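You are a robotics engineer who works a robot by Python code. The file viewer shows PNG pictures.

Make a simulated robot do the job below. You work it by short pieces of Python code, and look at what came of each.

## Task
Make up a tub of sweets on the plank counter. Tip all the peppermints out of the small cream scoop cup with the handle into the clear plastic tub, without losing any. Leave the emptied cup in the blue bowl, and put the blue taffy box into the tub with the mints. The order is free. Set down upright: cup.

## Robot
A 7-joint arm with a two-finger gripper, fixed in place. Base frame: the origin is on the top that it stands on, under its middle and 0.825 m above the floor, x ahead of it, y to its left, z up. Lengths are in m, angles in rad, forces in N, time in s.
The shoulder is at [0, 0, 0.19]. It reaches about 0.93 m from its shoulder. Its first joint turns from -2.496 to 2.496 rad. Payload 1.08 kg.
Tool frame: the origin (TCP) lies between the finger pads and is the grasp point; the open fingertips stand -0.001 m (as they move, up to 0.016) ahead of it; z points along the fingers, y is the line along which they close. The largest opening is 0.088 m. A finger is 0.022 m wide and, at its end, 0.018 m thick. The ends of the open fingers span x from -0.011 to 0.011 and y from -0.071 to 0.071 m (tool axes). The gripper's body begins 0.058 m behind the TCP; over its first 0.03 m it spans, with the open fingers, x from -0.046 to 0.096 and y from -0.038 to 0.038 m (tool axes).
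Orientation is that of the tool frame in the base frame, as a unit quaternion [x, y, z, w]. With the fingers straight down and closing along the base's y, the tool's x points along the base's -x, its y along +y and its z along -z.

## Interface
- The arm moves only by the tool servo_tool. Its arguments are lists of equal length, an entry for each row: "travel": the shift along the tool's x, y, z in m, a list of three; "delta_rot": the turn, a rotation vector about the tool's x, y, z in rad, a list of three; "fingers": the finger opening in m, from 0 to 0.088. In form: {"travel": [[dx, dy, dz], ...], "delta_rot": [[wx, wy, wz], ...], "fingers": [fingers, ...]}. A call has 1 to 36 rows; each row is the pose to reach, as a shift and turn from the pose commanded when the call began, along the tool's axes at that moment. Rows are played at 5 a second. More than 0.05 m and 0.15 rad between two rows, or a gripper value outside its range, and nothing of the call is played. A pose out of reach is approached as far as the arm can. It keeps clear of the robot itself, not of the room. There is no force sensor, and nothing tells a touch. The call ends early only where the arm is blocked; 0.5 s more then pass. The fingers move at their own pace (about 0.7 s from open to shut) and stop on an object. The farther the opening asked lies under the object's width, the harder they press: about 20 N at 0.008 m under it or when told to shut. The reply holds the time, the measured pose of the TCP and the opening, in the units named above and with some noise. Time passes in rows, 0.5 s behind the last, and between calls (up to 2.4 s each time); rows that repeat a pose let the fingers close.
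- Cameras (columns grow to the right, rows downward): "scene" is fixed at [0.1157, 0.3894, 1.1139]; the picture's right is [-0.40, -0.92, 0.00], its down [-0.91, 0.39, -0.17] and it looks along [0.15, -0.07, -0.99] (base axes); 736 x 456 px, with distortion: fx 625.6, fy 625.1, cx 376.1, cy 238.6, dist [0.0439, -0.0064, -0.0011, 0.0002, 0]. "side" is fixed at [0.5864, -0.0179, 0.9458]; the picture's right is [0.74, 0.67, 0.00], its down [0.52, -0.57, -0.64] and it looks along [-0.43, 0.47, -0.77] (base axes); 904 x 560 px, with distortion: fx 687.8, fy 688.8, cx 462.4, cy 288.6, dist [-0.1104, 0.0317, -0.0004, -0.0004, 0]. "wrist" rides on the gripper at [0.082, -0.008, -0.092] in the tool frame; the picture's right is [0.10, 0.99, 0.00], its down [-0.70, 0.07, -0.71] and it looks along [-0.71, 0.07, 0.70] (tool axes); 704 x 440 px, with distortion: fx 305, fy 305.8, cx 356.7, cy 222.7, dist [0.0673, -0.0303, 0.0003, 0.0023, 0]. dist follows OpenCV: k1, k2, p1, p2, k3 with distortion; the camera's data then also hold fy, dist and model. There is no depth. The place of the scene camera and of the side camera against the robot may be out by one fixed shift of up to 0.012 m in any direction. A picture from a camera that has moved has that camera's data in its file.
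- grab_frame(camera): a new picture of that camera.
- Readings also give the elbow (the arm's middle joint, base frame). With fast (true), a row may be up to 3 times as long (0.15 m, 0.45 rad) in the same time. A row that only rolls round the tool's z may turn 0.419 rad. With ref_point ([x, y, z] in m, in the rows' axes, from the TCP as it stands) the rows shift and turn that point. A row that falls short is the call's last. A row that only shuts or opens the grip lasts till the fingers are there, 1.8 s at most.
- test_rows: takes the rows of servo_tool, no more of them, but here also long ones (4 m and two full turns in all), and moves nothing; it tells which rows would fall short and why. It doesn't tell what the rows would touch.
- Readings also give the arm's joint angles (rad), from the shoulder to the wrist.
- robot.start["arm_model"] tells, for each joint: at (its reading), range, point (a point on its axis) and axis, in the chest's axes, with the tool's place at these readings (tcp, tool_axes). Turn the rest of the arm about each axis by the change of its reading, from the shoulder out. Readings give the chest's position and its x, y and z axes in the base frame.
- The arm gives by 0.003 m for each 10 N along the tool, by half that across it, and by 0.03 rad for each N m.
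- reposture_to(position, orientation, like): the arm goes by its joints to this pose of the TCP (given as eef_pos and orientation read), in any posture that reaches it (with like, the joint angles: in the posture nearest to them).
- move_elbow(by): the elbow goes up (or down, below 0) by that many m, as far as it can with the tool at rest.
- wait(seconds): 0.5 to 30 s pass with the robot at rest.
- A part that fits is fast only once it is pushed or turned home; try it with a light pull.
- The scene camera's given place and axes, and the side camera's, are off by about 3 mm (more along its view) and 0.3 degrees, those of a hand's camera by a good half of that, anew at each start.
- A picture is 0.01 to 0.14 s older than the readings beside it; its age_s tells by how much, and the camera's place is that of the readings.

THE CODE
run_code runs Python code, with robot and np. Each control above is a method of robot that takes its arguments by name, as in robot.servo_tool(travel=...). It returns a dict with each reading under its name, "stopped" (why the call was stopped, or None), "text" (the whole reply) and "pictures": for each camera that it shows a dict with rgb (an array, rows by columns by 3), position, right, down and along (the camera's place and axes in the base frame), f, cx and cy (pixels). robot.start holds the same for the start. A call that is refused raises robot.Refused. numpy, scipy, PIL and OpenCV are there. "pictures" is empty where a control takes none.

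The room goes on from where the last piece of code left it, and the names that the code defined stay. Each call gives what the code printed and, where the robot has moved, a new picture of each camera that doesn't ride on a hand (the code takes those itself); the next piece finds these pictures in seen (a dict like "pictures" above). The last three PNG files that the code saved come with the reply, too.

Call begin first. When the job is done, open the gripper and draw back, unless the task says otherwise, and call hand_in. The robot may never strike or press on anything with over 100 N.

Request:
begin()

```text
The code runs in /workdir/runs/start0.
t: 0.0
eef_pos: [0.3268, 0.2451, 0.3811]
orientation: [0.0, 1.0, 0.0, 0.0]
opening: 0.088
joint angles: [-0.649, 0.133, 0.005, 0.291, -0.01, 0.527, 0.644]
elbow: [0.1802, 0.1315, 0.6288]
chest position: [0.001, 0.0003, 0.2743]
chest axes: [[1.0, -0.0002, 0.0], [0.0002, 1.0, 0.0], [0.0, 0.0, 1.0]]
at 0 s; pictures: scene, side
```

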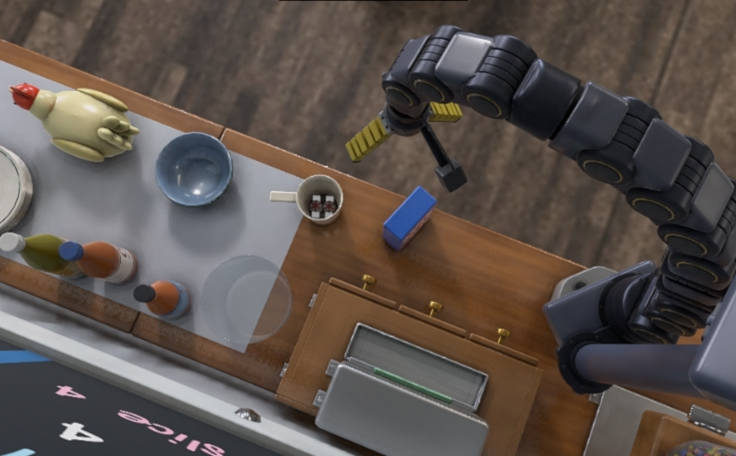

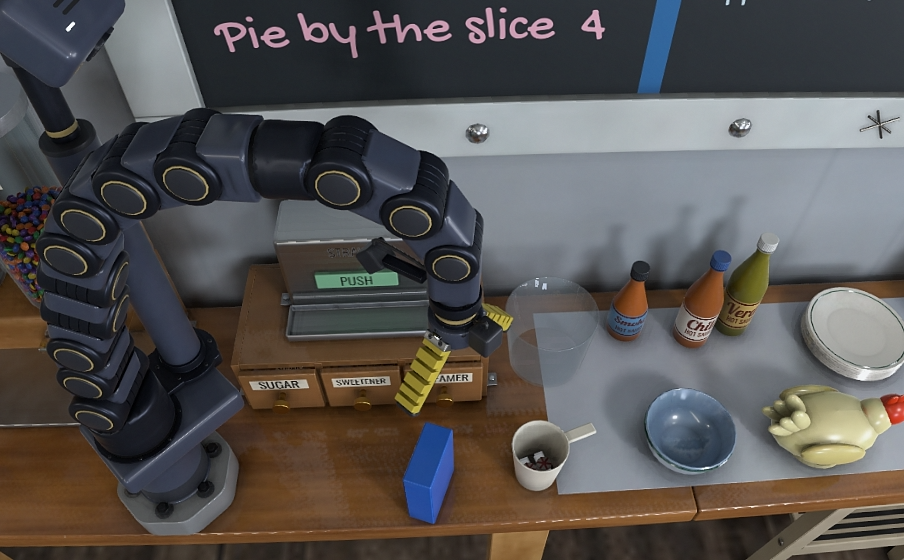

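```python
import pprint
print(robot.start.keys())
for k,v in robot.start.items():
    if k!='pictures': pprint.pprint((k,v))
for k,p in robot.start['pictures'].items():
    print(k,{a:b for a,b in p.items() if a!='rgb'})
r=robot.grab_frame(camera='wrist')
print(r['text'])
print({a:b for a,b in r['pictures']['wrist'].items() if a!='rgb'})
from PIL import Image
Image.fromarray(r['pictures']['wrist']['rgb']).save('w0.png')
for k in ['scene','side']:
    im=Image.fromarray(robot.start['pictures'][k]['rgb']); im.save(k+'0_raw.png')
    im.resize((im.width*2,im.height*2),Image.LANCZOS).save(k+'0.png')
```

```text
dict_keys(['stopped', 'text', 't', 'eef_pos', 'orientation', 'opening', 'joint angles', 'elbow', 'chest position', 'chest axes', 'pictures', 'arm_model'])
('stopped', None)
('text',
 't: 0.0\n'
 'eef_pos: [0.3268, 0.2451, 0.3811]\n'
 'orientation: [0.0, 1.0, 0.0, 0.0]\n'
 'opening: 0.088\n'
 'joint angles: [-0.649, 0.133, 0.005, 0.291, -0.01, 0.527, 0.644]\n'
 'elbow: [0.1802, 0.1315, 0.6288]\n'
 'chest position: [0.001, 0.0003, 0.2743]\n'
 'chest axes: [[1.0, -0.0002, 0.0], [0.0002, 1.0, 0.0], [0.0, 0.0, 1.0]]')
('t', 0.0)
('eef_pos', [0.3268, 0.2451, 0.3811])
('orientation', [0.0, 1.0, 0.0, 0.0])
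('opening', 0.088)
('joint angles', [-0.649, 0.133, 0.005, 0.291, -0.01, 0.527, 0.644])
('elbow', [0.1802, 0.1315, 0.6288])
('chest position', [0.001, 0.0003, 0.2743])
('chest axes', [[1.0, -0.0002, 0.0], [0.0002, 1.0, 0.0], [0.0, 0.0, 1.0]])
('arm_model',
 {'at': [-0.64874, 0.13212, 0.00576, 0.29077, -0.01047, 0.52709, 0.64438],
  'axis': [[0.0, 0.0, -1.0],
           [-1.8125, 2.3906, 0.0],
           [1.4702, 1.1147, -0.7721],
           [-2.4025, 3.1979, 0.0421],
           [0.7995, 0.6005, 0.011],
           [-1.8017, 2.3987, 0.0],
           [0.0003, 0.0002, -1.0]],
  'point': [[0.0, 0.0, -0.085],
            [0.0176, 0.0133, 0.1097],
            [0.0522, 0.0392, 0.2131],
            [0.1788, 0.1324, 0.3562],
            [0.2237, 0.1661, 0.3568],
            [0.3281, 0.2445, 0.2813],
            [0.3281, 0.2446, 0.2213]],
  'range': [[-2.46091, 2.46091],
            [-0.41888, 0.64577],
            [-0.62832, 0.62832],
            [-0.29671, 0.64577],
            [-2.86234, 2.86234],
            [-0.68068, 0.68068],
            [-3.00197, 3.00197]],
  'slides': [False, False, False, False, False, False, False],
  'tcp': [0.3282, 0.2446, 0.1064],
  'tool_axes': [[-1.0, 0.0001, -0.0003],
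                [0.0001, 1.0, 0.0002],
                [0.0003, 0.0002, -1.0]]})
scene {'position': array([0.1157, 0.3894, 1.1139]), 'right': array([-0.3962, -0.9182,  0.    ]), 'down': array([-0.905 ,  0.3905, -0.1689]), 'along': array([ 0.155 , -0.0669, -0.9856]), 'f': 625.6, 'cx': 376.1, 'cy': 238.6, 'fy': 625.1, 'dist': array([ 0.0439, -0.0064, -0.0011,  0.0002,  0.    ]), 'model': 'radial', 'age_s': 0.112}
wrist {'position': array([0.2453, 0.2356, 0.4733]), 'right': array([-1.027e-01,  9.947e-01,  7.000e-04]), 'down': array([0.7006, 0.0719, 0.7099]), 'along': array([ 0.7061,  0.0734, -0.7043]), 'f': 305.0, 'cx': 356.7, 'cy': 222.7, 'fy': 305.8, 'dist': array([ 0.0673, -0.0303,  0.0003,  0.0023,  0.    ]), 'model': 'radial', 'age_s': 0.113}
side {'position': array([ 0.5864, -0.0179,  0.9458]), 'right': array([0.7427, 0.6696, 0.    ]), 'down': array([ 0.5163, -0.5727, -0.6367]), 'along': array([-0.4264,  0.4729, -0.7711]), 'f': 687.8, 'cx': 462.4, 'cy': 288.6, 'fy': 688.8, 'dist': array([-0.1104,  0.0317, -0.0004, -0.0004,  0.    ]), 'model': 'radial', 'age_s': 0.123}
taken
{'position': array([0.2453, 0.2356, 0.4733]), 'right': array([-1.027e-01,  9.947e-01,  7.000e-04]), 'down': array([0.7006, 0.0719, 0.7099]), 'along': array([ 0.7061,  0.0734, -0.7043]), 'f': 305.0, 'cx': 356.7, 'cy': 222.7, 'fy': 305.8, 'dist': array([ 0.0673, -0.0303,  0.0003,  0.0023,  0.    ]), 'model': 'radial', 'age_s': 0.113}
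at 0 s; pictures: scene0.png, side0_raw.png, side0.png
```

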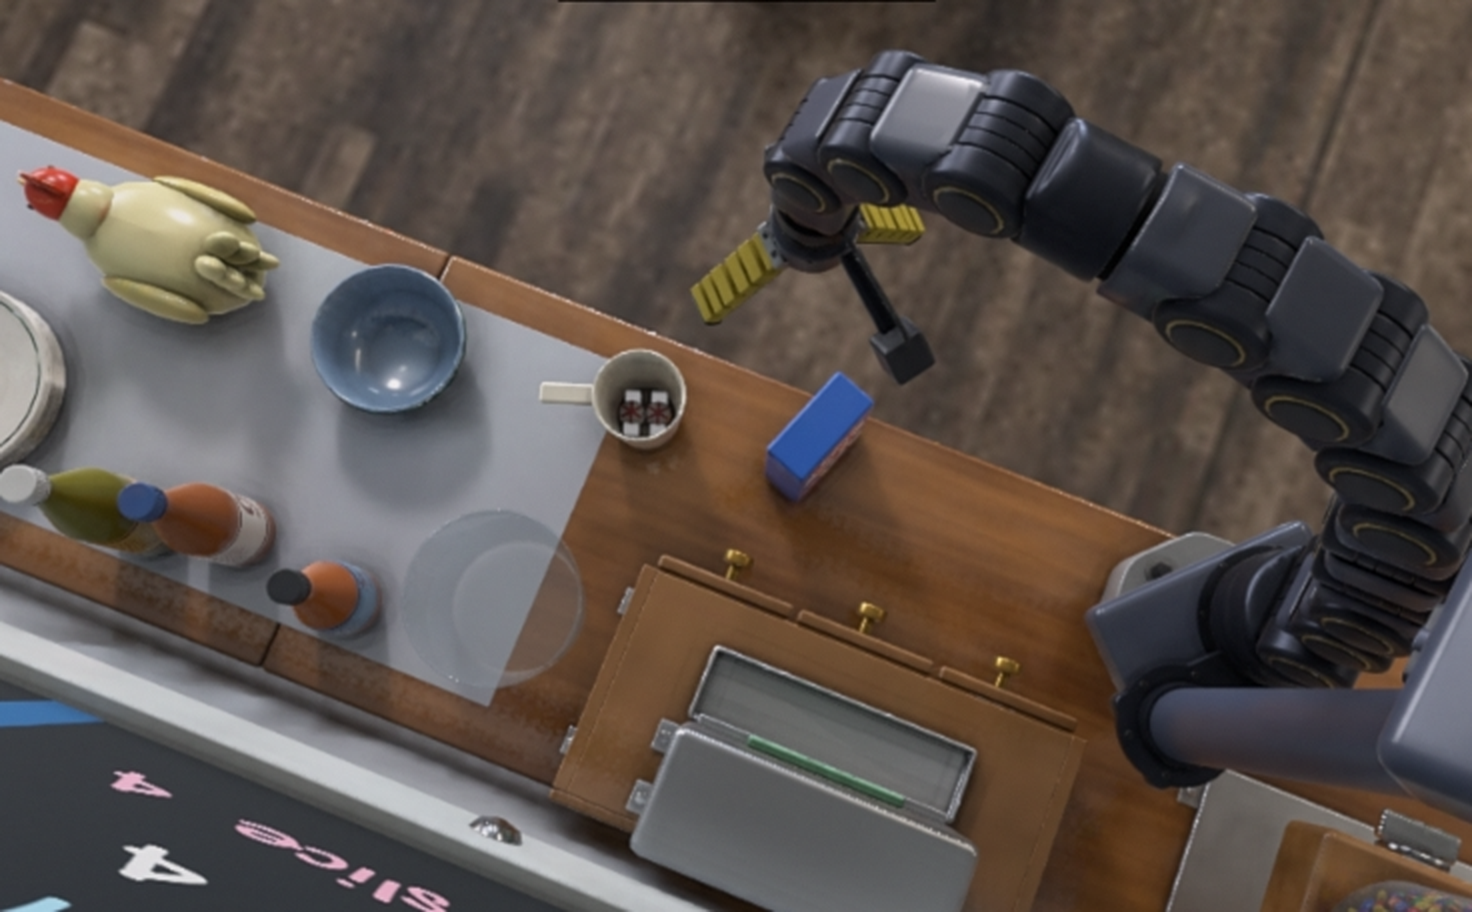

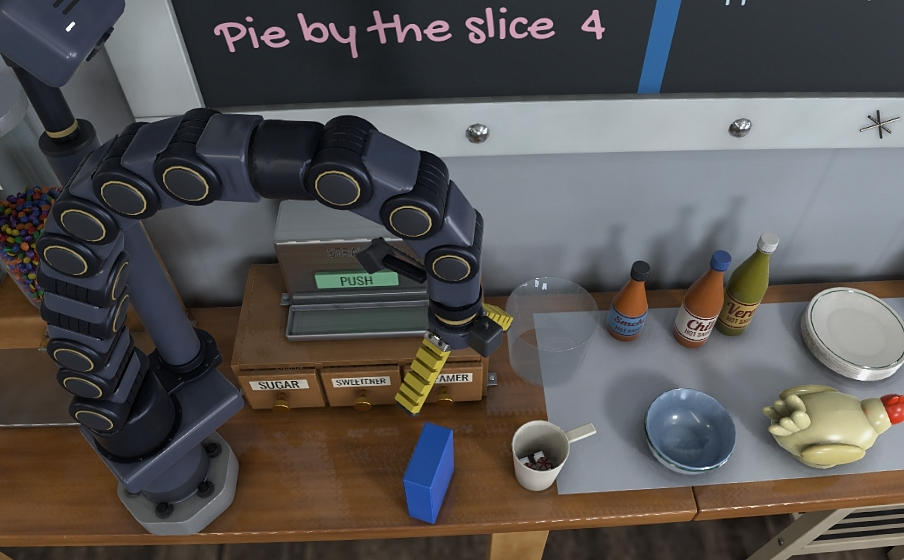

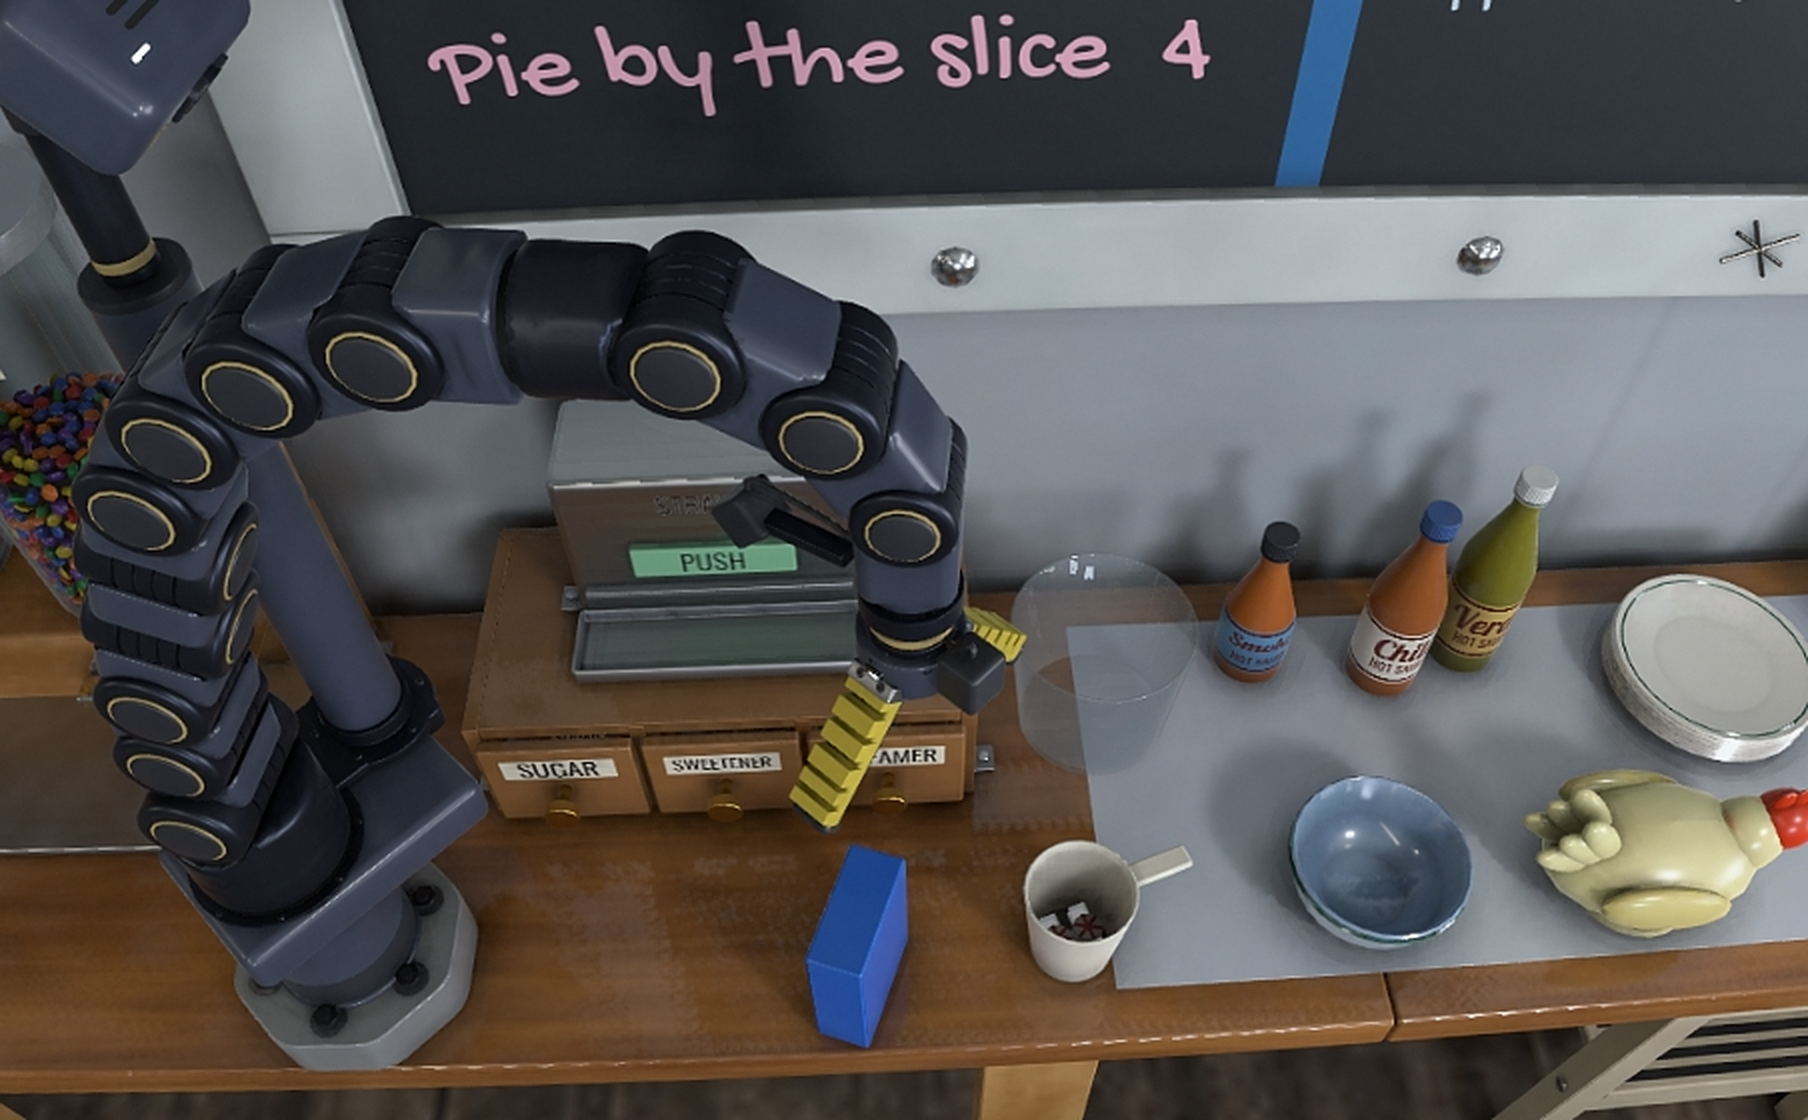

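```python
import cv2
from scipy.spatial.transform import Rotation as Rot
def Kof(p): return np.array([[p['f'],0,p['cx']],[0,p['fy'],p['cy']],[0,0,1.]])
def Rof(p): return np.array([p['right'],p['down'],p['along']])
def ray(p,uv):
    n=cv2.undistortPoints(np.array([[uv]],float),Kof(p),np.array(p['dist']))[0,0]
    d=Rof(p).T@np.array([n[0],n[1],1]); return np.array(p['position']),d/np.linalg.norm(d)
def onz(p,uv,z):
    o,d=ray(p,uv); return o+d*(z-o[2])/d[2]
def proj(p,X):
    X=np.atleast_2d(X).astype(float)
    Xc=(X-p['position'])@Rof(p).T
    return cv2.projectPoints(Xc,np.zeros(3),np.zeros(3),Kof(p),np.array(p['dist']))[0][:,0]
def tri(*obs):
    A=np.zeros((3,3));b=np.zeros(3);rs=[]
    for p,uv in obs:
        o,d=ray(p,uv);M=np.eye(3)-np.outer(d,d);A+=M;b+=M@o;rs.append((o,M))
    X=np.linalg.solve(A,b)
    return X,[round(float(np.linalg.norm(M@(X-o))),4) for o,M in rs]
def crop(p,box,s,name,grid=10):
    rgb=p['rgb'] if isinstance(p,dict) else p
    x0,y0,x1,y1=box
    im=cv2.resize(np.ascontiguousarray(rgb[y0:y1,x0:x1]),None,fx=s,fy=s,interpolation=cv2.INTER_CUBIC)
    if grid:
        for x in range((x0//grid+1)*grid,x1,grid):
            X=int((x-x0+.5)*s); cv2.line(im,(X,0),(X,8),(255,255,0),1)
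            if x%(2*grid)==0: cv2.putText(im,str(x),(X-12,20),0,.4,(255,255,0),1)
        for y in range((y0//grid+1)*grid,y1,grid):
            Y=int((y-y0+.5)*s); cv2.line(im,(0,Y),(8,Y),(255,255,0),1)
            if y%(2*grid)==0: cv2.putText(im,str(y),(10,Y+4),0,.4,(255,255,0),1)
    Image.fromarray(im).save(name)
    return im
S0=robot.start['pictures']['scene'];D0=robot.start['pictures']['side'];W0=r['pictures']['wrist']
crop(S0,(140,110,460,370),4,'a.png')
crop(D0,(380,260,760,540),4,'b.png')
Image.fromarray(W0['rgb']).resize((1408,880),Image.LANCZOS).save('c.png')
```

```text
at 0 s; pictures: a.png, b.png, c.png
```

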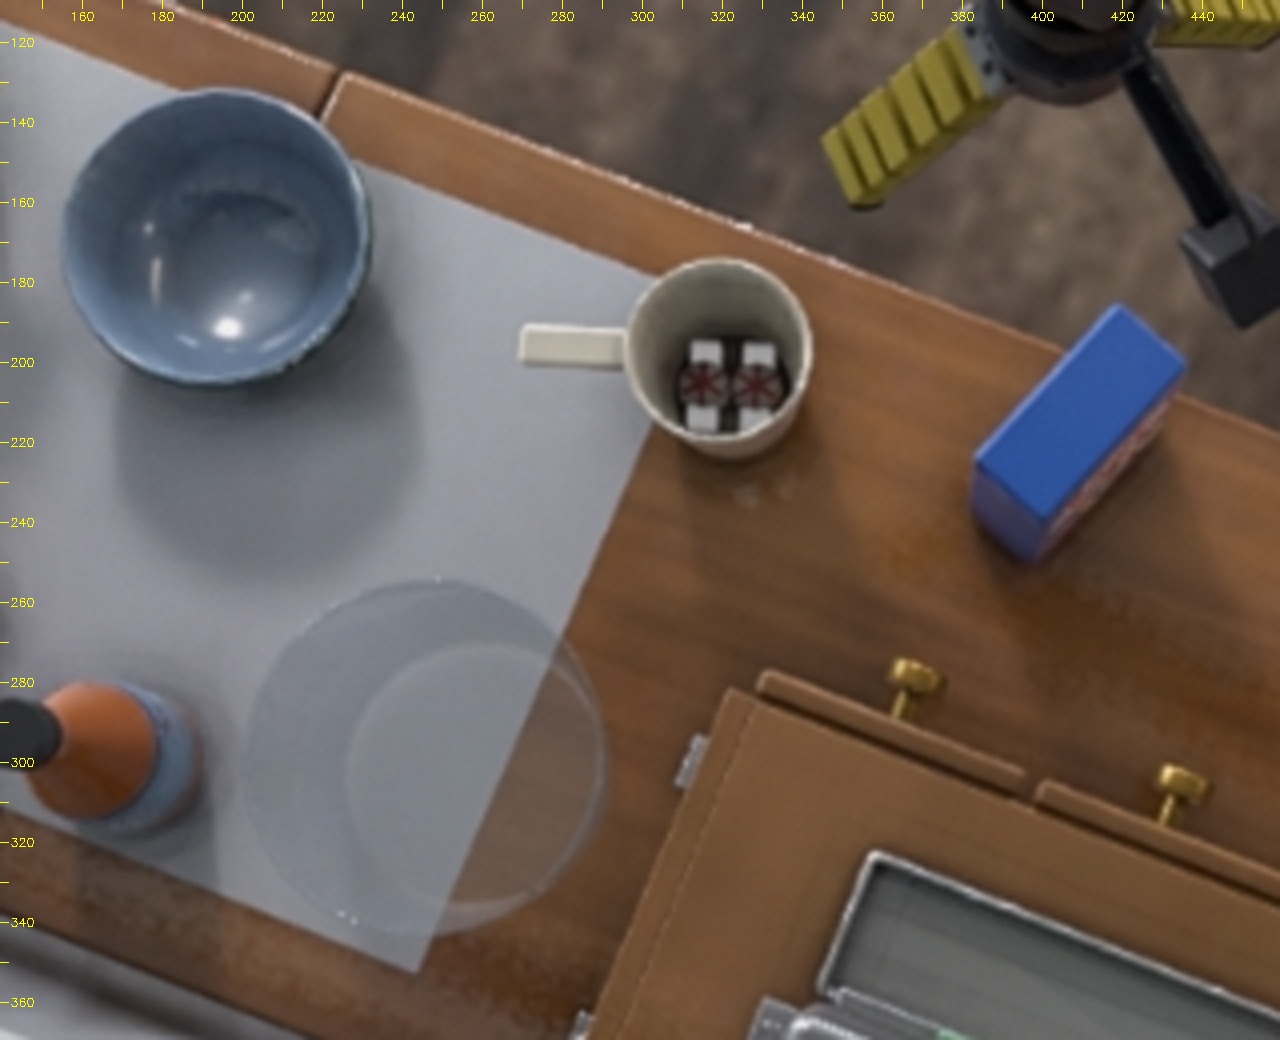

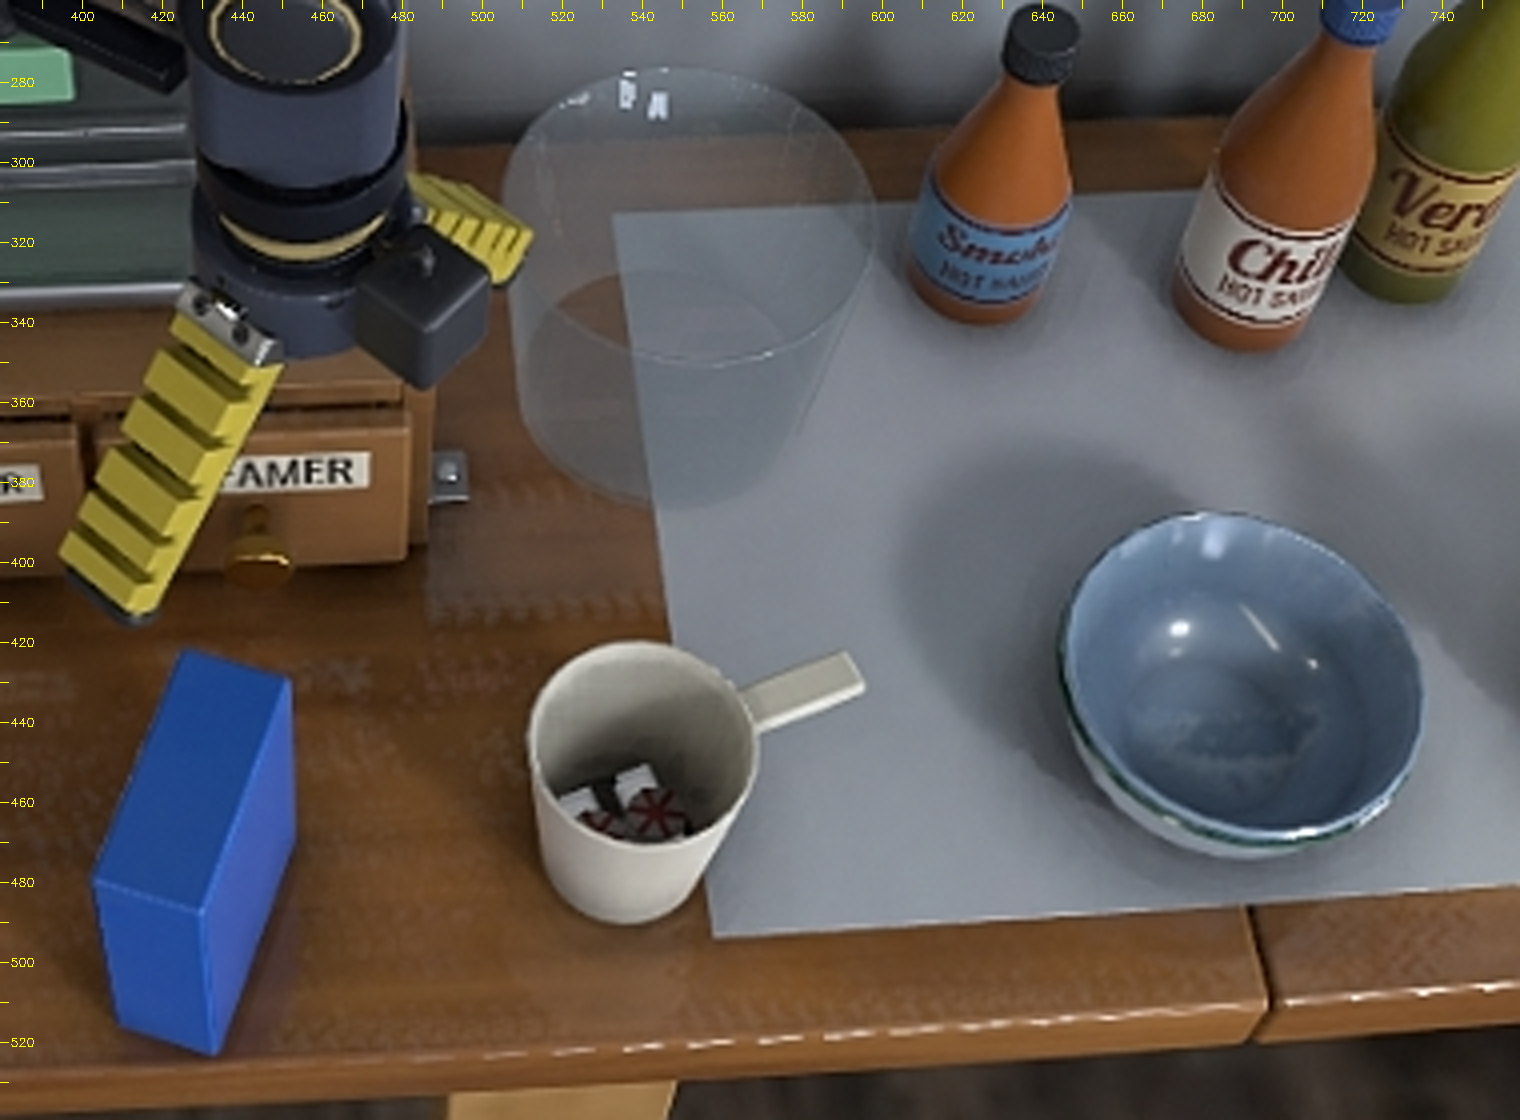

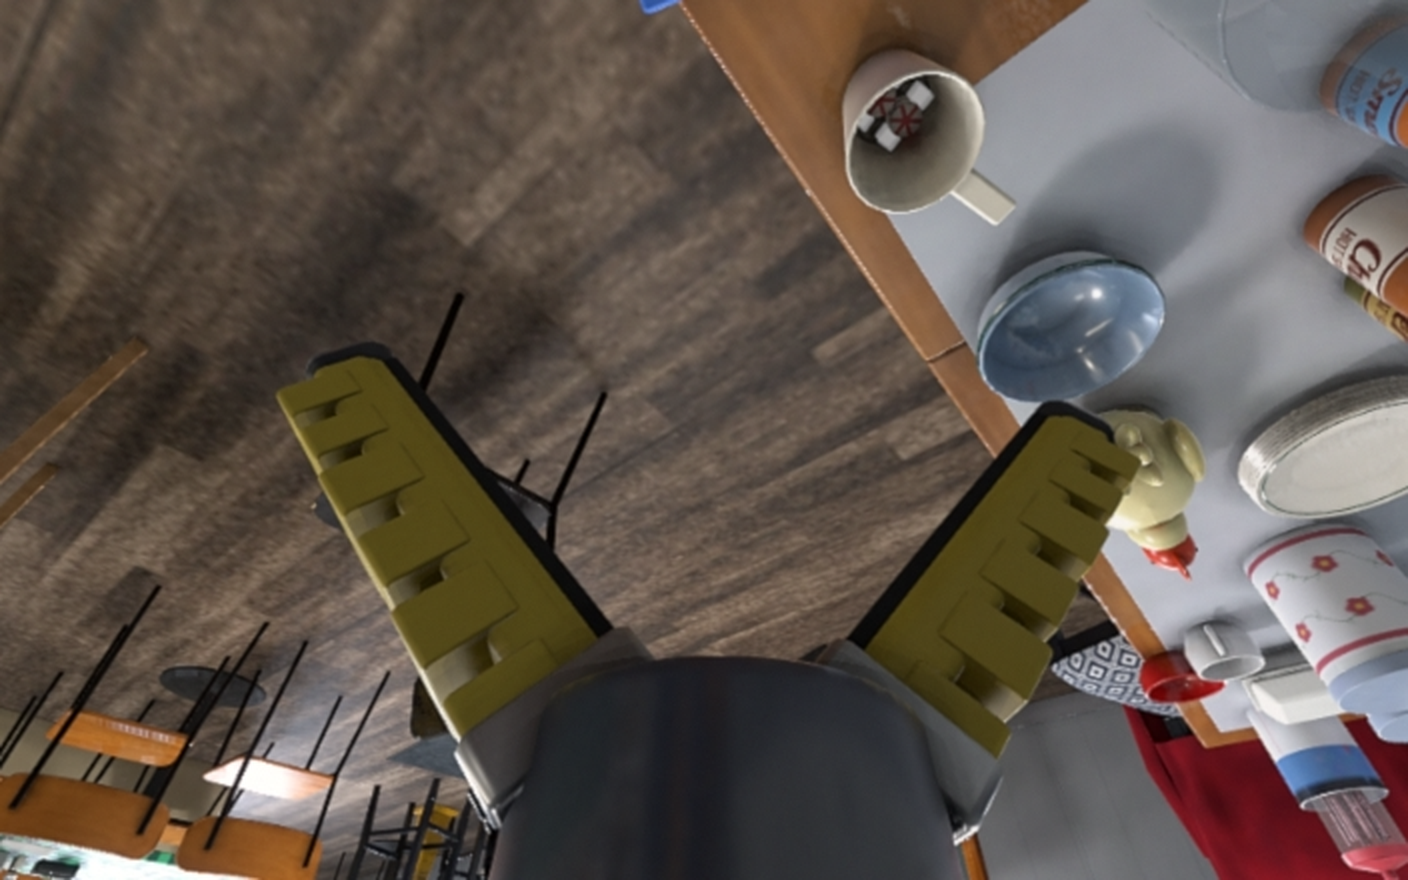

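```python
def sa(x,y): return (140+x/4-.5,110+y/4-.5)
def sb(x,y): return (380+x/4-.5,260+y/4-.5)
def sc(x,y): return (x/2-.25,y/2-.25)
np.set_printoptions(precision=4,suppress=True)
pts={'mat corner back':[(S0,sa(417,972)),(D0,sb(612,213))],
'handle tip A':[(S0,sa(523,326)),(D0,sb(864,683)),(W0,sc(997,223))],
'handle tip B':[(S0,sa(521,360)),(D0,sb(847,652)),(W0,sc(1014,206))],
'box1':[(S0,sa(1119,304)),(D0,sb(203,908))],
'box2':[(S0,sa(1187,363)),(D0,sb(94,881))],
'box3':[(S0,sa(1043,518)),(D0,sb(183,650))],
'box4':[(S0,sa(975,459)),(D0,sb(291,679))],
'seam':[(S0,sa(340,70)),(D0,sb(1268,1003)),(W0,sc(927,361))],
'cap':[(S0,(144.5,293)),(D0,sb(1041,28))],
'knob':[(S0,sa(915,672)),(D0,sb(258,562))],
}
for k,v in pts.items(): print(k,*tri(*v), tri(*v[:2])[0])
from scipy.optimize import least_squares
def fitcircle(obs,x0):
    def f(x):
        out=[]
        for p,uvs in obs:
            for uv in uvs:
                P=onz(p,uv,x[2]); out.append(np.hypot(*(P[:2]-x[:2]))-x[3])
        return np.array(out)
    s=least_squares(f,x0); return s.x,np.abs(s.fun).max()
print('cup',fitcircle([(S0,[sa(*q) for q in [(720,258),(812,350),(720,441),(625,350),(655,285),(785,285)]]),(D0,[sb(*q) for q in [(636,642),(529,740),(650,845),(759,745),(563,668),(720,675)]])],[.25,.4,.08,.04]))
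print('bowl',fitcircle([(S0,[sa(*q) for q in [(220,90),(64,235),(210,383),(370,235),(110,133),(325,130)]]),(D0,[sb(*q) for q in [(1215,513),(1062,655),(1270,838),(1424,700),(1340,560),(1120,775)]])],[.25,.4,.08,.04]))
print('tub',fitcircle([(S0,[sa(*q) for q in [(435,580),(242,760),(425,935),(608,760),(300,630),(555,630)]]),(D0,[sb(*q) for q in [(670,67),(502,210),(710,366),(878,230),(580,90),(830,325)]])],[.25,.4,.08,.04]))
print('tubbot',fitcircle([(S0,[sa(*q) for q in [(490,645),(346,775),(470,905),(601,775)]]),(D0,[sb(*q) for q in [(650,270),(522,385),(670,508)]])],[.1,.4,.0,.04]))
```

```text
mat corner back [0.1942 0.6027 0.0052] [0.0033, 0.0033] [0.1942 0.6027 0.0052]
handle tip A [0.4209 0.4497 0.0718] [0.0064, 0.0032, 0.0052] [0.4218 0.4491 0.081 ]
handle tip B [0.4087 0.4562 0.0707] [0.0055, 0.003, 0.0048] [0.4094 0.4559 0.0789]
box1 [0.3214 0.2207 0.1262] [0.0035, 0.0035] [0.3214 0.2207 0.1262]
box2 [0.2886 0.2048 0.1234] [0.0035, 0.0035] [0.2886 0.2048 0.1234]
box3 [0.2528 0.2838 0.1241] [0.0041, 0.0041] [0.2528 0.2838 0.1241]
box4 [0.2862 0.2998 0.1234] [0.0034, 0.0034] [0.2862 0.2998 0.1234]
seam [ 0.5935  0.4858 -0.0093] [0.0065, 0.0041, 0.0046] [ 0.5924  0.4859 -0.002 ]
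cap [0.3261 0.6784 0.1621] [0.0016, 0.0016] [0.3261 0.6784 0.1621]
knob [0.2221 0.3528 0.0598] [0.0049, 0.0049] [0.2221 0.3528 0.0598]
cup (array([0.379 , 0.377 , 0.0855, 0.0393]), np.float64(0.003407650517216948))
bowl (array([0.5196, 0.5579, 0.0555, 0.0665]), np.float64(0.0036430894165238037))
tub (array([0.2637, 0.5476, 0.1212, 0.0712]), np.float64(0.003344619627485959))
tubbot (array([-2.7699, -3.1369,  1.0592,  4.5673]), np.float64(0.004558292137360809))
at 0 s; pictures: none, as the robot has not moved
```

```python
from scipy.spatial.transform import Slerp
cmd={'p':np.array([0.3275,0.2448,0.381]),'R':Rot.from_quat([0,1,0,0]),'g':0.088}
LOG=[]
def ori(az,tilt=0.):
    # tool x at azimuth az (deg) when vertical; tilt>0 swings tool z toward that azimuth
    a=np.radians(az);h=np.array([np.cos(a),np.sin(a),0]);t=np.radians(tilt)
    z=np.sin(t)*h-np.cos(t)*np.array([0,0,1.]);x=np.cos(t)*h+np.sin(t)*np.array([0,0,1.])
    return Rot.from_matrix(np.c_[x,np.cross(z,x),z])
def rows(poses,gs,base=None):
    b=base or cmd
    Ri=b['R'].inv()
    return dict(travel=[Ri.apply(p-b['p']).tolist() for p,R in poses],delta_rot=[(Ri*R).as_rotvec().tolist() for p,R in poses],fingers=[float(g) for g in gs])
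def interp(p0,R0,p1,R1,v=0.025,w=0.09,nmin=1):
    d=np.linalg.norm(p1-p0);rv=(R0.inv()*R1).as_rotvec();a=np.linalg.norm(rv)
    n=max(nmin,int(np.ceil(max(d/v,a/w)*1.3)))
    ts=np.arange(1,n+1)/n
    ss=0.5*ts+0.5*(3*ts**2-2*ts**3)
    return [(p0+(p1-p0)*s,R0*Rot.from_rotvec(rv*s)) for s in ss]
def report(r):
    p=np.array(r['eef_pos']);R=Rot.from_quat(r['orientation'])
    print('t',r['t'],'p',p,'err',p-cmd['p'],'rot err',(R*cmd['R'].inv()).as_rotvec().round(3),'open',r['opening'],'q',r['joint angles'],'stopped',r['stopped'])
    LOG.append({k:v for k,v in r.items() if k!='pictures'})
def play(poses,g=None):
    global last
    g=cmd['g'] if g is None else g
    gs=list(g) if hasattr(g,'__len__') else [g]*len(poses)
    for i in range(0,len(poses),36):
        ch=poses[i:i+36]
        r=robot.servo_tool(**rows(ch,gs[i:i+36]));last=r
        cmd['p'],cmd['R']=ch[-1];cmd['g']=gs[i:i+36][-1]
        report(r)
        if r['stopped'] or 'short' in r['text']:
            print(r['text']); raise RuntimeError('stopped')
    return r
def move(p=None,R=None,g=None,v=0.025,w=0.09,nmin=1):
    p=cmd['p'] if p is None else np.array(p,float);R=cmd['R'] if R is None else R
    return play(interp(cmd['p'],cmd['R'],p,R,v,w,nmin),g)
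def grip(g,n=4): return play([(cmd['p'],cmd['R'])]*n,g)
def test(poses):
    r=robot.test_rows(**rows(poses,[cmd['g']]*len(poses)));print(r['text']);return r
V={}
def snap(name,cam='wrist',s=2,save=True):
    p=robot.grab_frame(camera=cam)['pictures'][cam];V[name]=p
    if save: Image.fromarray(p['rgb']).resize((p['rgb'].shape[1]*s,p['rgb'].shape[0]*s),Image.LANCZOS).save(name+'.png')
    return p
move([0.33,0.30,0.27],ori(200))
snap('v1')
move([0.37,0.38,0.24],ori(180),g=0.04)
snap('v2')
move([0.31,0.52,0.27],ori(225),g=0.015)
snap('v3')
```

```text
t 1.9 p [0.331  0.2995 0.2705] err [ 0.001  -0.0005  0.0005] rot err [0.002 0.    0.003] open 0.088 q [-0.744, 0.197, 0.007, 0.33, -0.012, 0.41, 0.387] stopped None
t 3.6 p [0.3686 0.3788 0.2402] err [-0.0014 -0.0012  0.0002] rot err [0.002 0.004 0.   ] open 0.0413 q [-0.744, 0.318, -0.038, 0.185, 0.049, 0.482, 0.799] stopped None
t 5.8 p [0.3263 0.4833 0.2627] err [ 0.0163 -0.0367 -0.0073] rot err [ 0.002  0.001 -0.211] open 0.0174 q [-0.955, 0.459, -0.014, -0.066, 0.009, 0.677, 0.412] stopped None
t: 5.8
eef_pos: [0.3263, 0.4833, 0.2627]
orientation: [-0.283, 0.959, 0.001, 0.0]
opening: 0.0174
joint angles: [-0.955, 0.459, -0.014, -0.066, 0.009, 0.677, 0.412]
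elbow: [0.2227, 0.3253, 0.445]
out of reach, approached as far as the arm can: row 9 (row 9: joint 6 at its end (1 is at the shoulder); short by 0.01 m and 0.052 rad)
joints allow a turn about the tool's z of: [2.618, -3.316]
chest position: [0.001, 0.0003, 0.2743]
chest axes: [[1.0, 0.0, 0.0], [0.0, 1.0, 0.0], [0.0, 0.0, 1.0]]
Traceback (most recent call last):
  File "code4", line 51, in <module>
    move([0.31,0.52,0.27],ori(225),g=0.015)
    ~~~~^^^^^^^^^^^^^^^^^^^^^^^^^^^^^^^^^^^
  File "code4", line 38, in move
    return play(interp(cmd['p'],cmd['R'],p,R,v,w,nmin),g)
  File "code4", line 34, in play
    print(r['text']); raise RuntimeError('stopped')
                      ^^^^^^^^^^^^^^^^^^^^^^^^^^^^^
RuntimeError: stopped
at 6 s; pictures: scene, side, v1.png, v2.png
```

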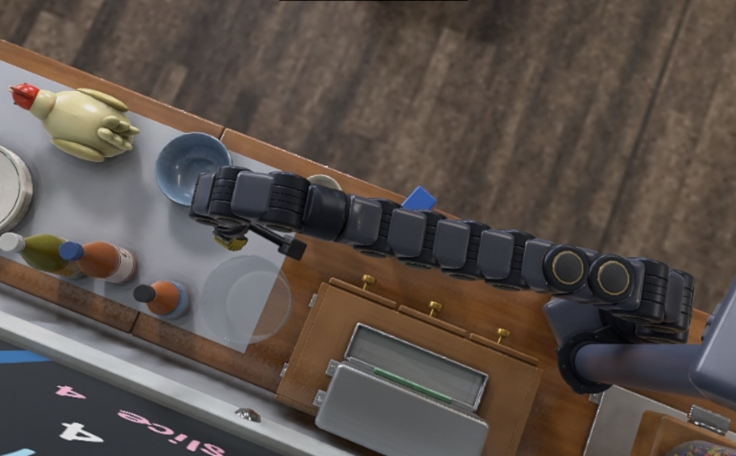

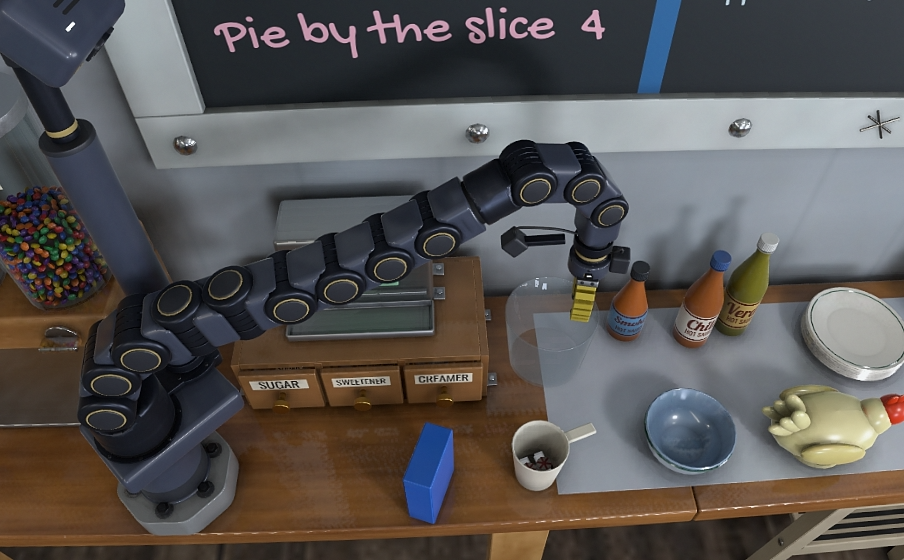

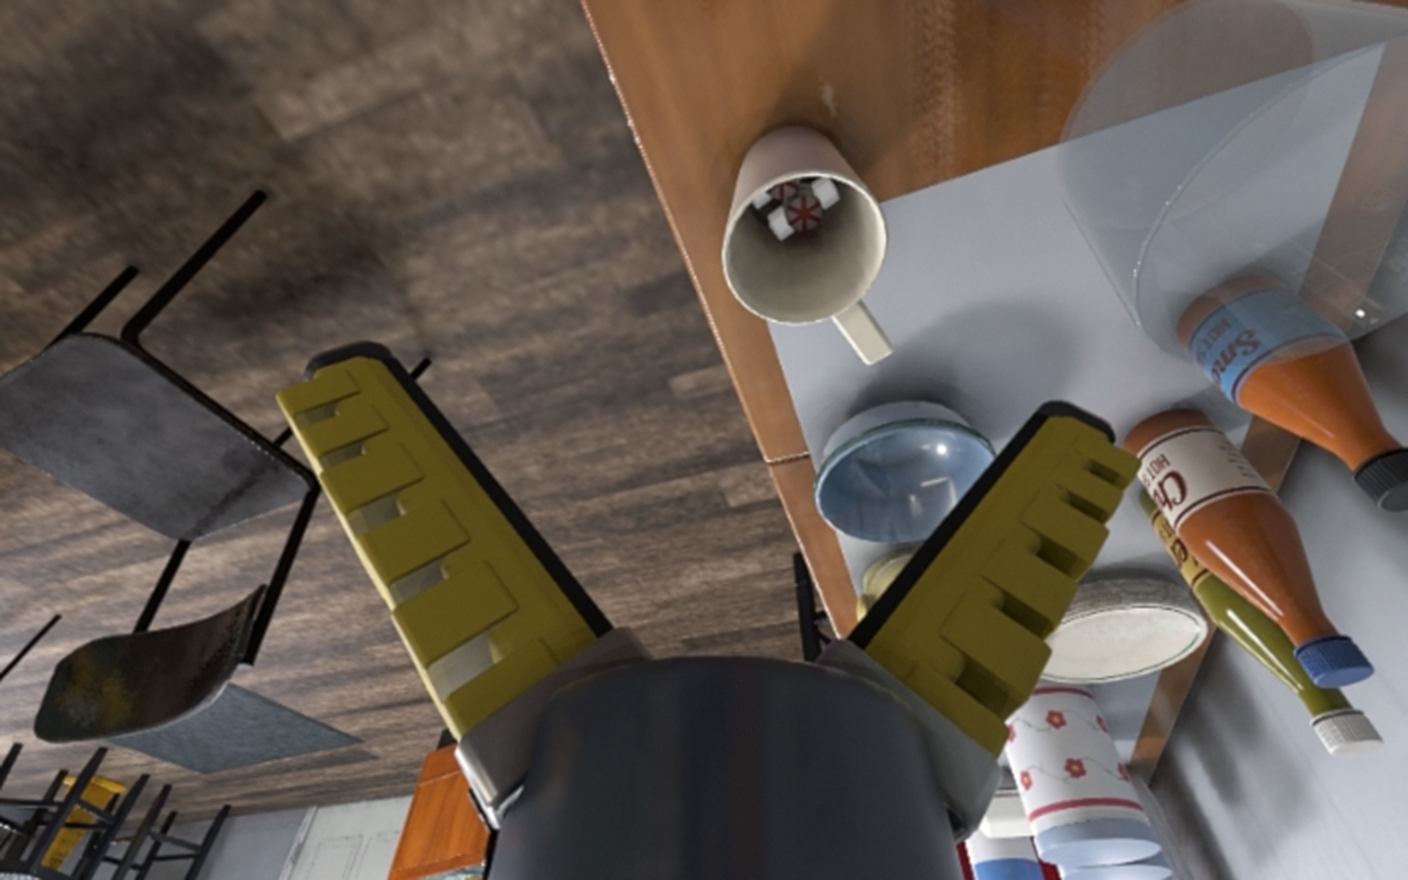

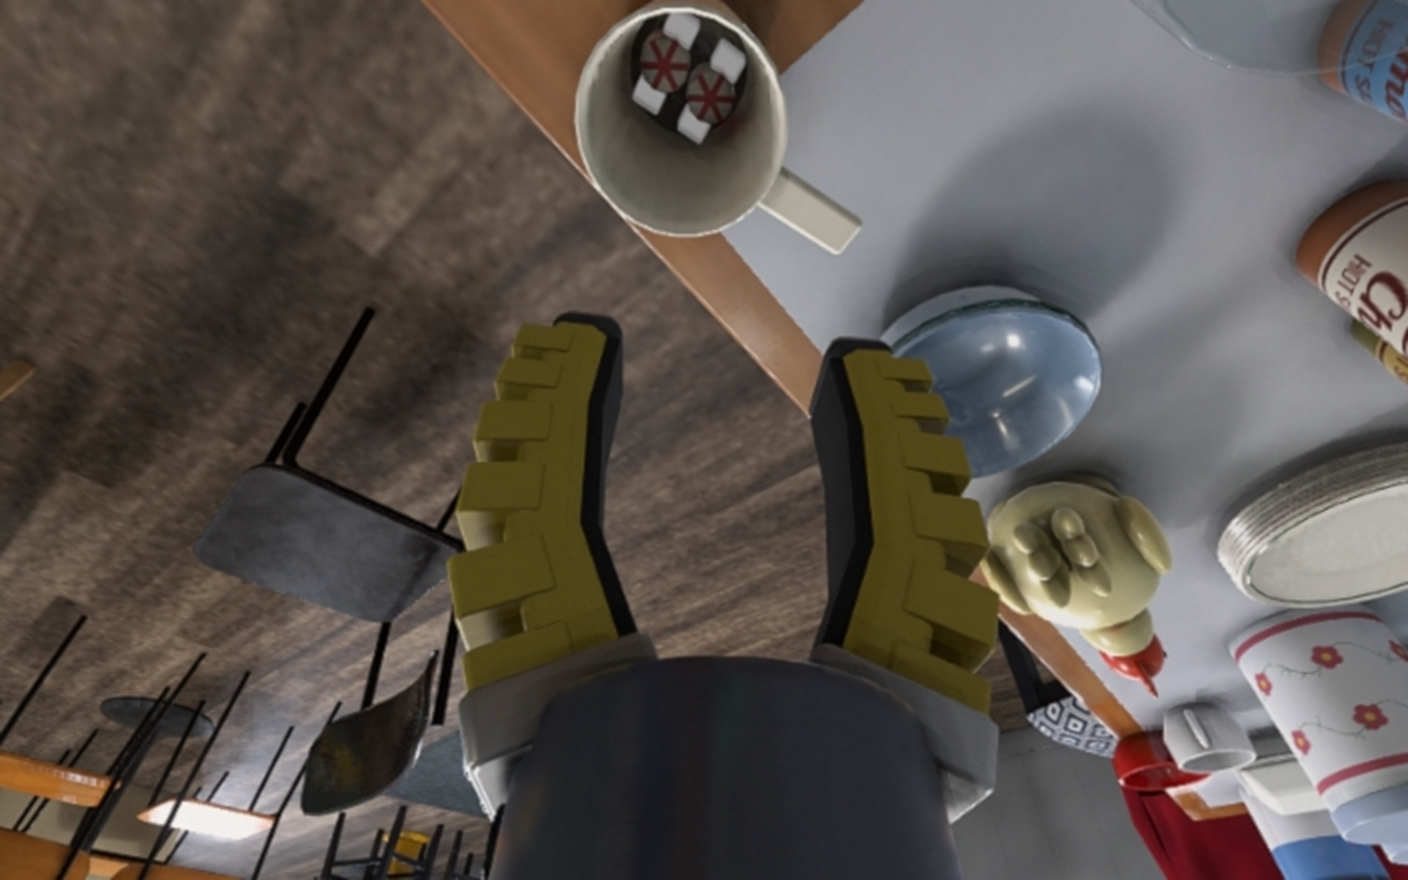

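```python
snap('v3')
am=robot.start['arm_model'];QL=np.array(am['range'])
def Rx(a):c,s=np.cos(a),np.sin(a);return np.array([[1,0,0],[0,c,-s],[0,s,c]])
def Ry(a):c,s=np.cos(a),np.sin(a);return np.array([[c,0,s],[0,1,0],[-s,0,c]])
def Rz(a):c,s=np.cos(a),np.sin(a);return np.array([[c,-s,0],[s,c,0],[0,0,1]])
def fk(q,full=False):
    R=Rz(-q[0]);p=np.array([0,0,0.275]);P=[p];L=0.056
    for i in range(3): R=R@Ry(q[1]);p=p+R[:,2]*L;P.append(p)
    for i in range(2): R=R@Rx(q[2]);p=p+R[:,2]*L;P.append(p)
    for i in range(4): R=R@Ry(q[3]);p=p+R[:,2]*L;P.append(p)
    R=R@Rz(q[4]);p=p+R[:,2]*0.054;P.append(p)
    for i in range(3): R=R@Ry(q[5]);p=p+R[:,2]*(L if i<2 else 0.175);P.append(p)
    R=R@Rz(q[6])
    return (p,R,np.array(P)) if full else (p,R)
print(fk(am['at']))
for l in LOG:
    p,R=fk(l['joint angles']);print(p-l['eef_pos'],(Rot.from_matrix(R)*Rot.from_quat(l['orientation']).inv()).as_rotvec())
def ik(p,R,q0,wq=0.002):
    Rm=R.as_matrix();q0=np.clip(q0,QL[:,0]+1e-3,QL[:,1]-1e-3)
    def f(q):
        a,b=fk(q);return np.r_[a-p,0.2*Rot.from_matrix(b@Rm.T).as_rotvec(),wq*(q-q0)*np.array([1,3,2,4,1,3,1])*0.3]
    s=least_squares(f,q0,bounds=(QL[:,0],QL[:,1]),max_nfev=60)
    return s.x,np.linalg.norm(s.fun[:3]),np.linalg.norm(s.fun[3:6])/0.2
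for name,P in [('box',[0.287,0.252,0.11]),('boxup',[0.287,0.252,0.27]),('cup',[0.379,0.377,0.06]),('handle',[0.405,0.432,0.075]),('tub hi',[0.264,0.548,0.26]),('tub lo',[0.264,0.548,0.12]),('bowl',[0.52,0.558,0.07]),('bowl hi',[0.52,0.558,0.15])]:
    az=np.degrees(np.arctan2(P[1],P[0]));out=[]
    for t in [-30,-15,0,15,30,45,60,75,90]:
        q,e,er=ik(np.array(P),ori(az+180,-t),np.array([-np.radians(az),.4,0,.2,0,.3,0]))
        out.append((t,round(e+0.2*er,3)))
    print(name,[(a,float(b)) for a,b in out])
```

```text
(array([0.3282, 0.2447, 0.381 ]), array([[-1.    ,  0.0002,  0.0006],
       [ 0.0002,  1.    ,  0.0006],
       [-0.0006,  0.0006, -1.    ]]))
[0.0002 0.0006 0.0003] [-0.0014 -0.0006  0.0015]
[0.0008 0.0013 0.0002] [ 0.0015 -0.0009  0.0009]
[-0.0018 -0.0015  0.0002] [-0.0025  0.003   0.0006]
box [(-30, 0.0), (-15, 0.0), (0, 0.0), (15, 0.0), (30, 0.0), (45, 0.044), (60, 0.084), (75, 0.065), (90, 0.014)]
boxup [(-30, 0.0), (-15, 0.0), (0, 0.0), (15, 0.0), (30, 0.0), (45, 0.017), (60, 0.071), (75, 0.124), (90, 0.135)]
cup [(-30, 0.042), (-15, 0.0), (0, 0.0), (15, 0.0), (30, 0.0), (45, 0.0), (60, 0.0), (75, 0.0), (90, 0.0)]
handle [(-30, 0.095), (-15, 0.041), (0, 0.0), (15, 0.0), (30, 0.0), (45, 0.0), (60, 0.0), (75, 0.0), (90, 0.0)]
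tub hi [(-30, 0.135), (-15, 0.078), (0, 0.023), (15, 0.0), (30, 0.0), (45, 0.0), (60, 0.0), (75, 0.0), (90, 0.0)]
tub lo [(-30, 0.111), (-15, 0.057), (0, 0.003), (15, 0.0), (30, 0.0), (45, 0.0), (60, 0.0), (75, 0.0), (90, 0.0)]
bowl [(-30, 0.261), (-15, 0.208), (0, 0.157), (15, 0.107), (30, 0.061), (45, 0.021), (60, 0.0), (75, 0.0), (90, 0.017)]
bowl hi [(-30, 0.261), (-15, 0.208), (0, 0.156), (15, 0.105), (30, 0.056), (45, 0.012), (60, 0.0), (75, 0.0), (90, 0.0)]
at 6 s; pictures: v3.png
```

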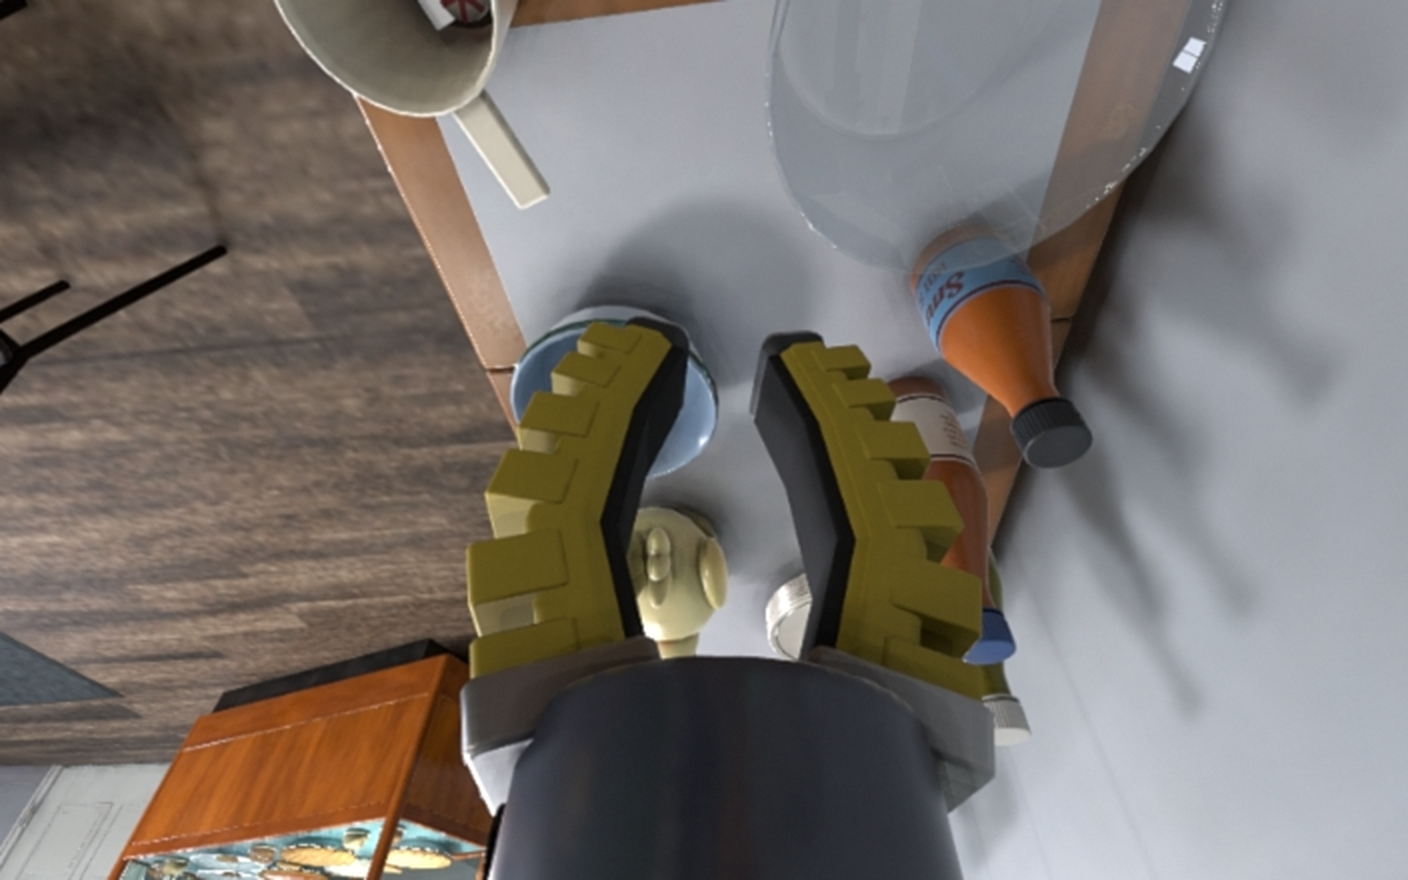

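```python
def sync(n=3):
    ps=[];qs=[]
    for i in range(n):
        r=robot.wait(seconds=0.5);ps.append(r['eef_pos']);qs.append(r['orientation'])
    cmd['p']=np.mean(ps,0);cmd['R']=Rot.from_quat(qs).mean()
    global last;last=r
    print('sync',cmd['p'],np.std(ps,0))
sync()
move([0.25,0.36,0.27],ori(235,-15),g=0.072)
snap('v4')
move([0.22,0.22,0.27],ori(215,0),g=0.062)
snap('v5')
move([0.41,0.44,0.24],ori(226,-25),g=0.072)
snap('v6')
```

```text
sync [0.3267 0.4832 0.2624] [0. 0. 0.]
t 9.3 p [0.2487 0.3575 0.2706] err [-0.0013 -0.0025  0.0006] rot err [ 0.001 -0.     0.007] open 0.0726 q [-0.888, 0.126, -0.093, 0.44, 0.25, 0.25, -0.148] stopped None
t 11.2 p [0.2189 0.2187 0.2707] err [-0.0011 -0.0013  0.0007] rot err [-0.004  0.001  0.005] open 0.0632 q [-0.731, 0.047, -0.112, 0.52, 0.272, 0.314, -0.017] stopped None
t 14.7 p [0.4098 0.4392 0.2391] err [-0.0002 -0.0008 -0.0009] rot err [-0.005  0.     0.005] open 0.073 q [-0.632, 0.297, -0.148, 0.246, 0.195, 0.274, -0.007] stopped None
at 15 s; pictures: scene, side, v4.png, v5.png, v6.png
```

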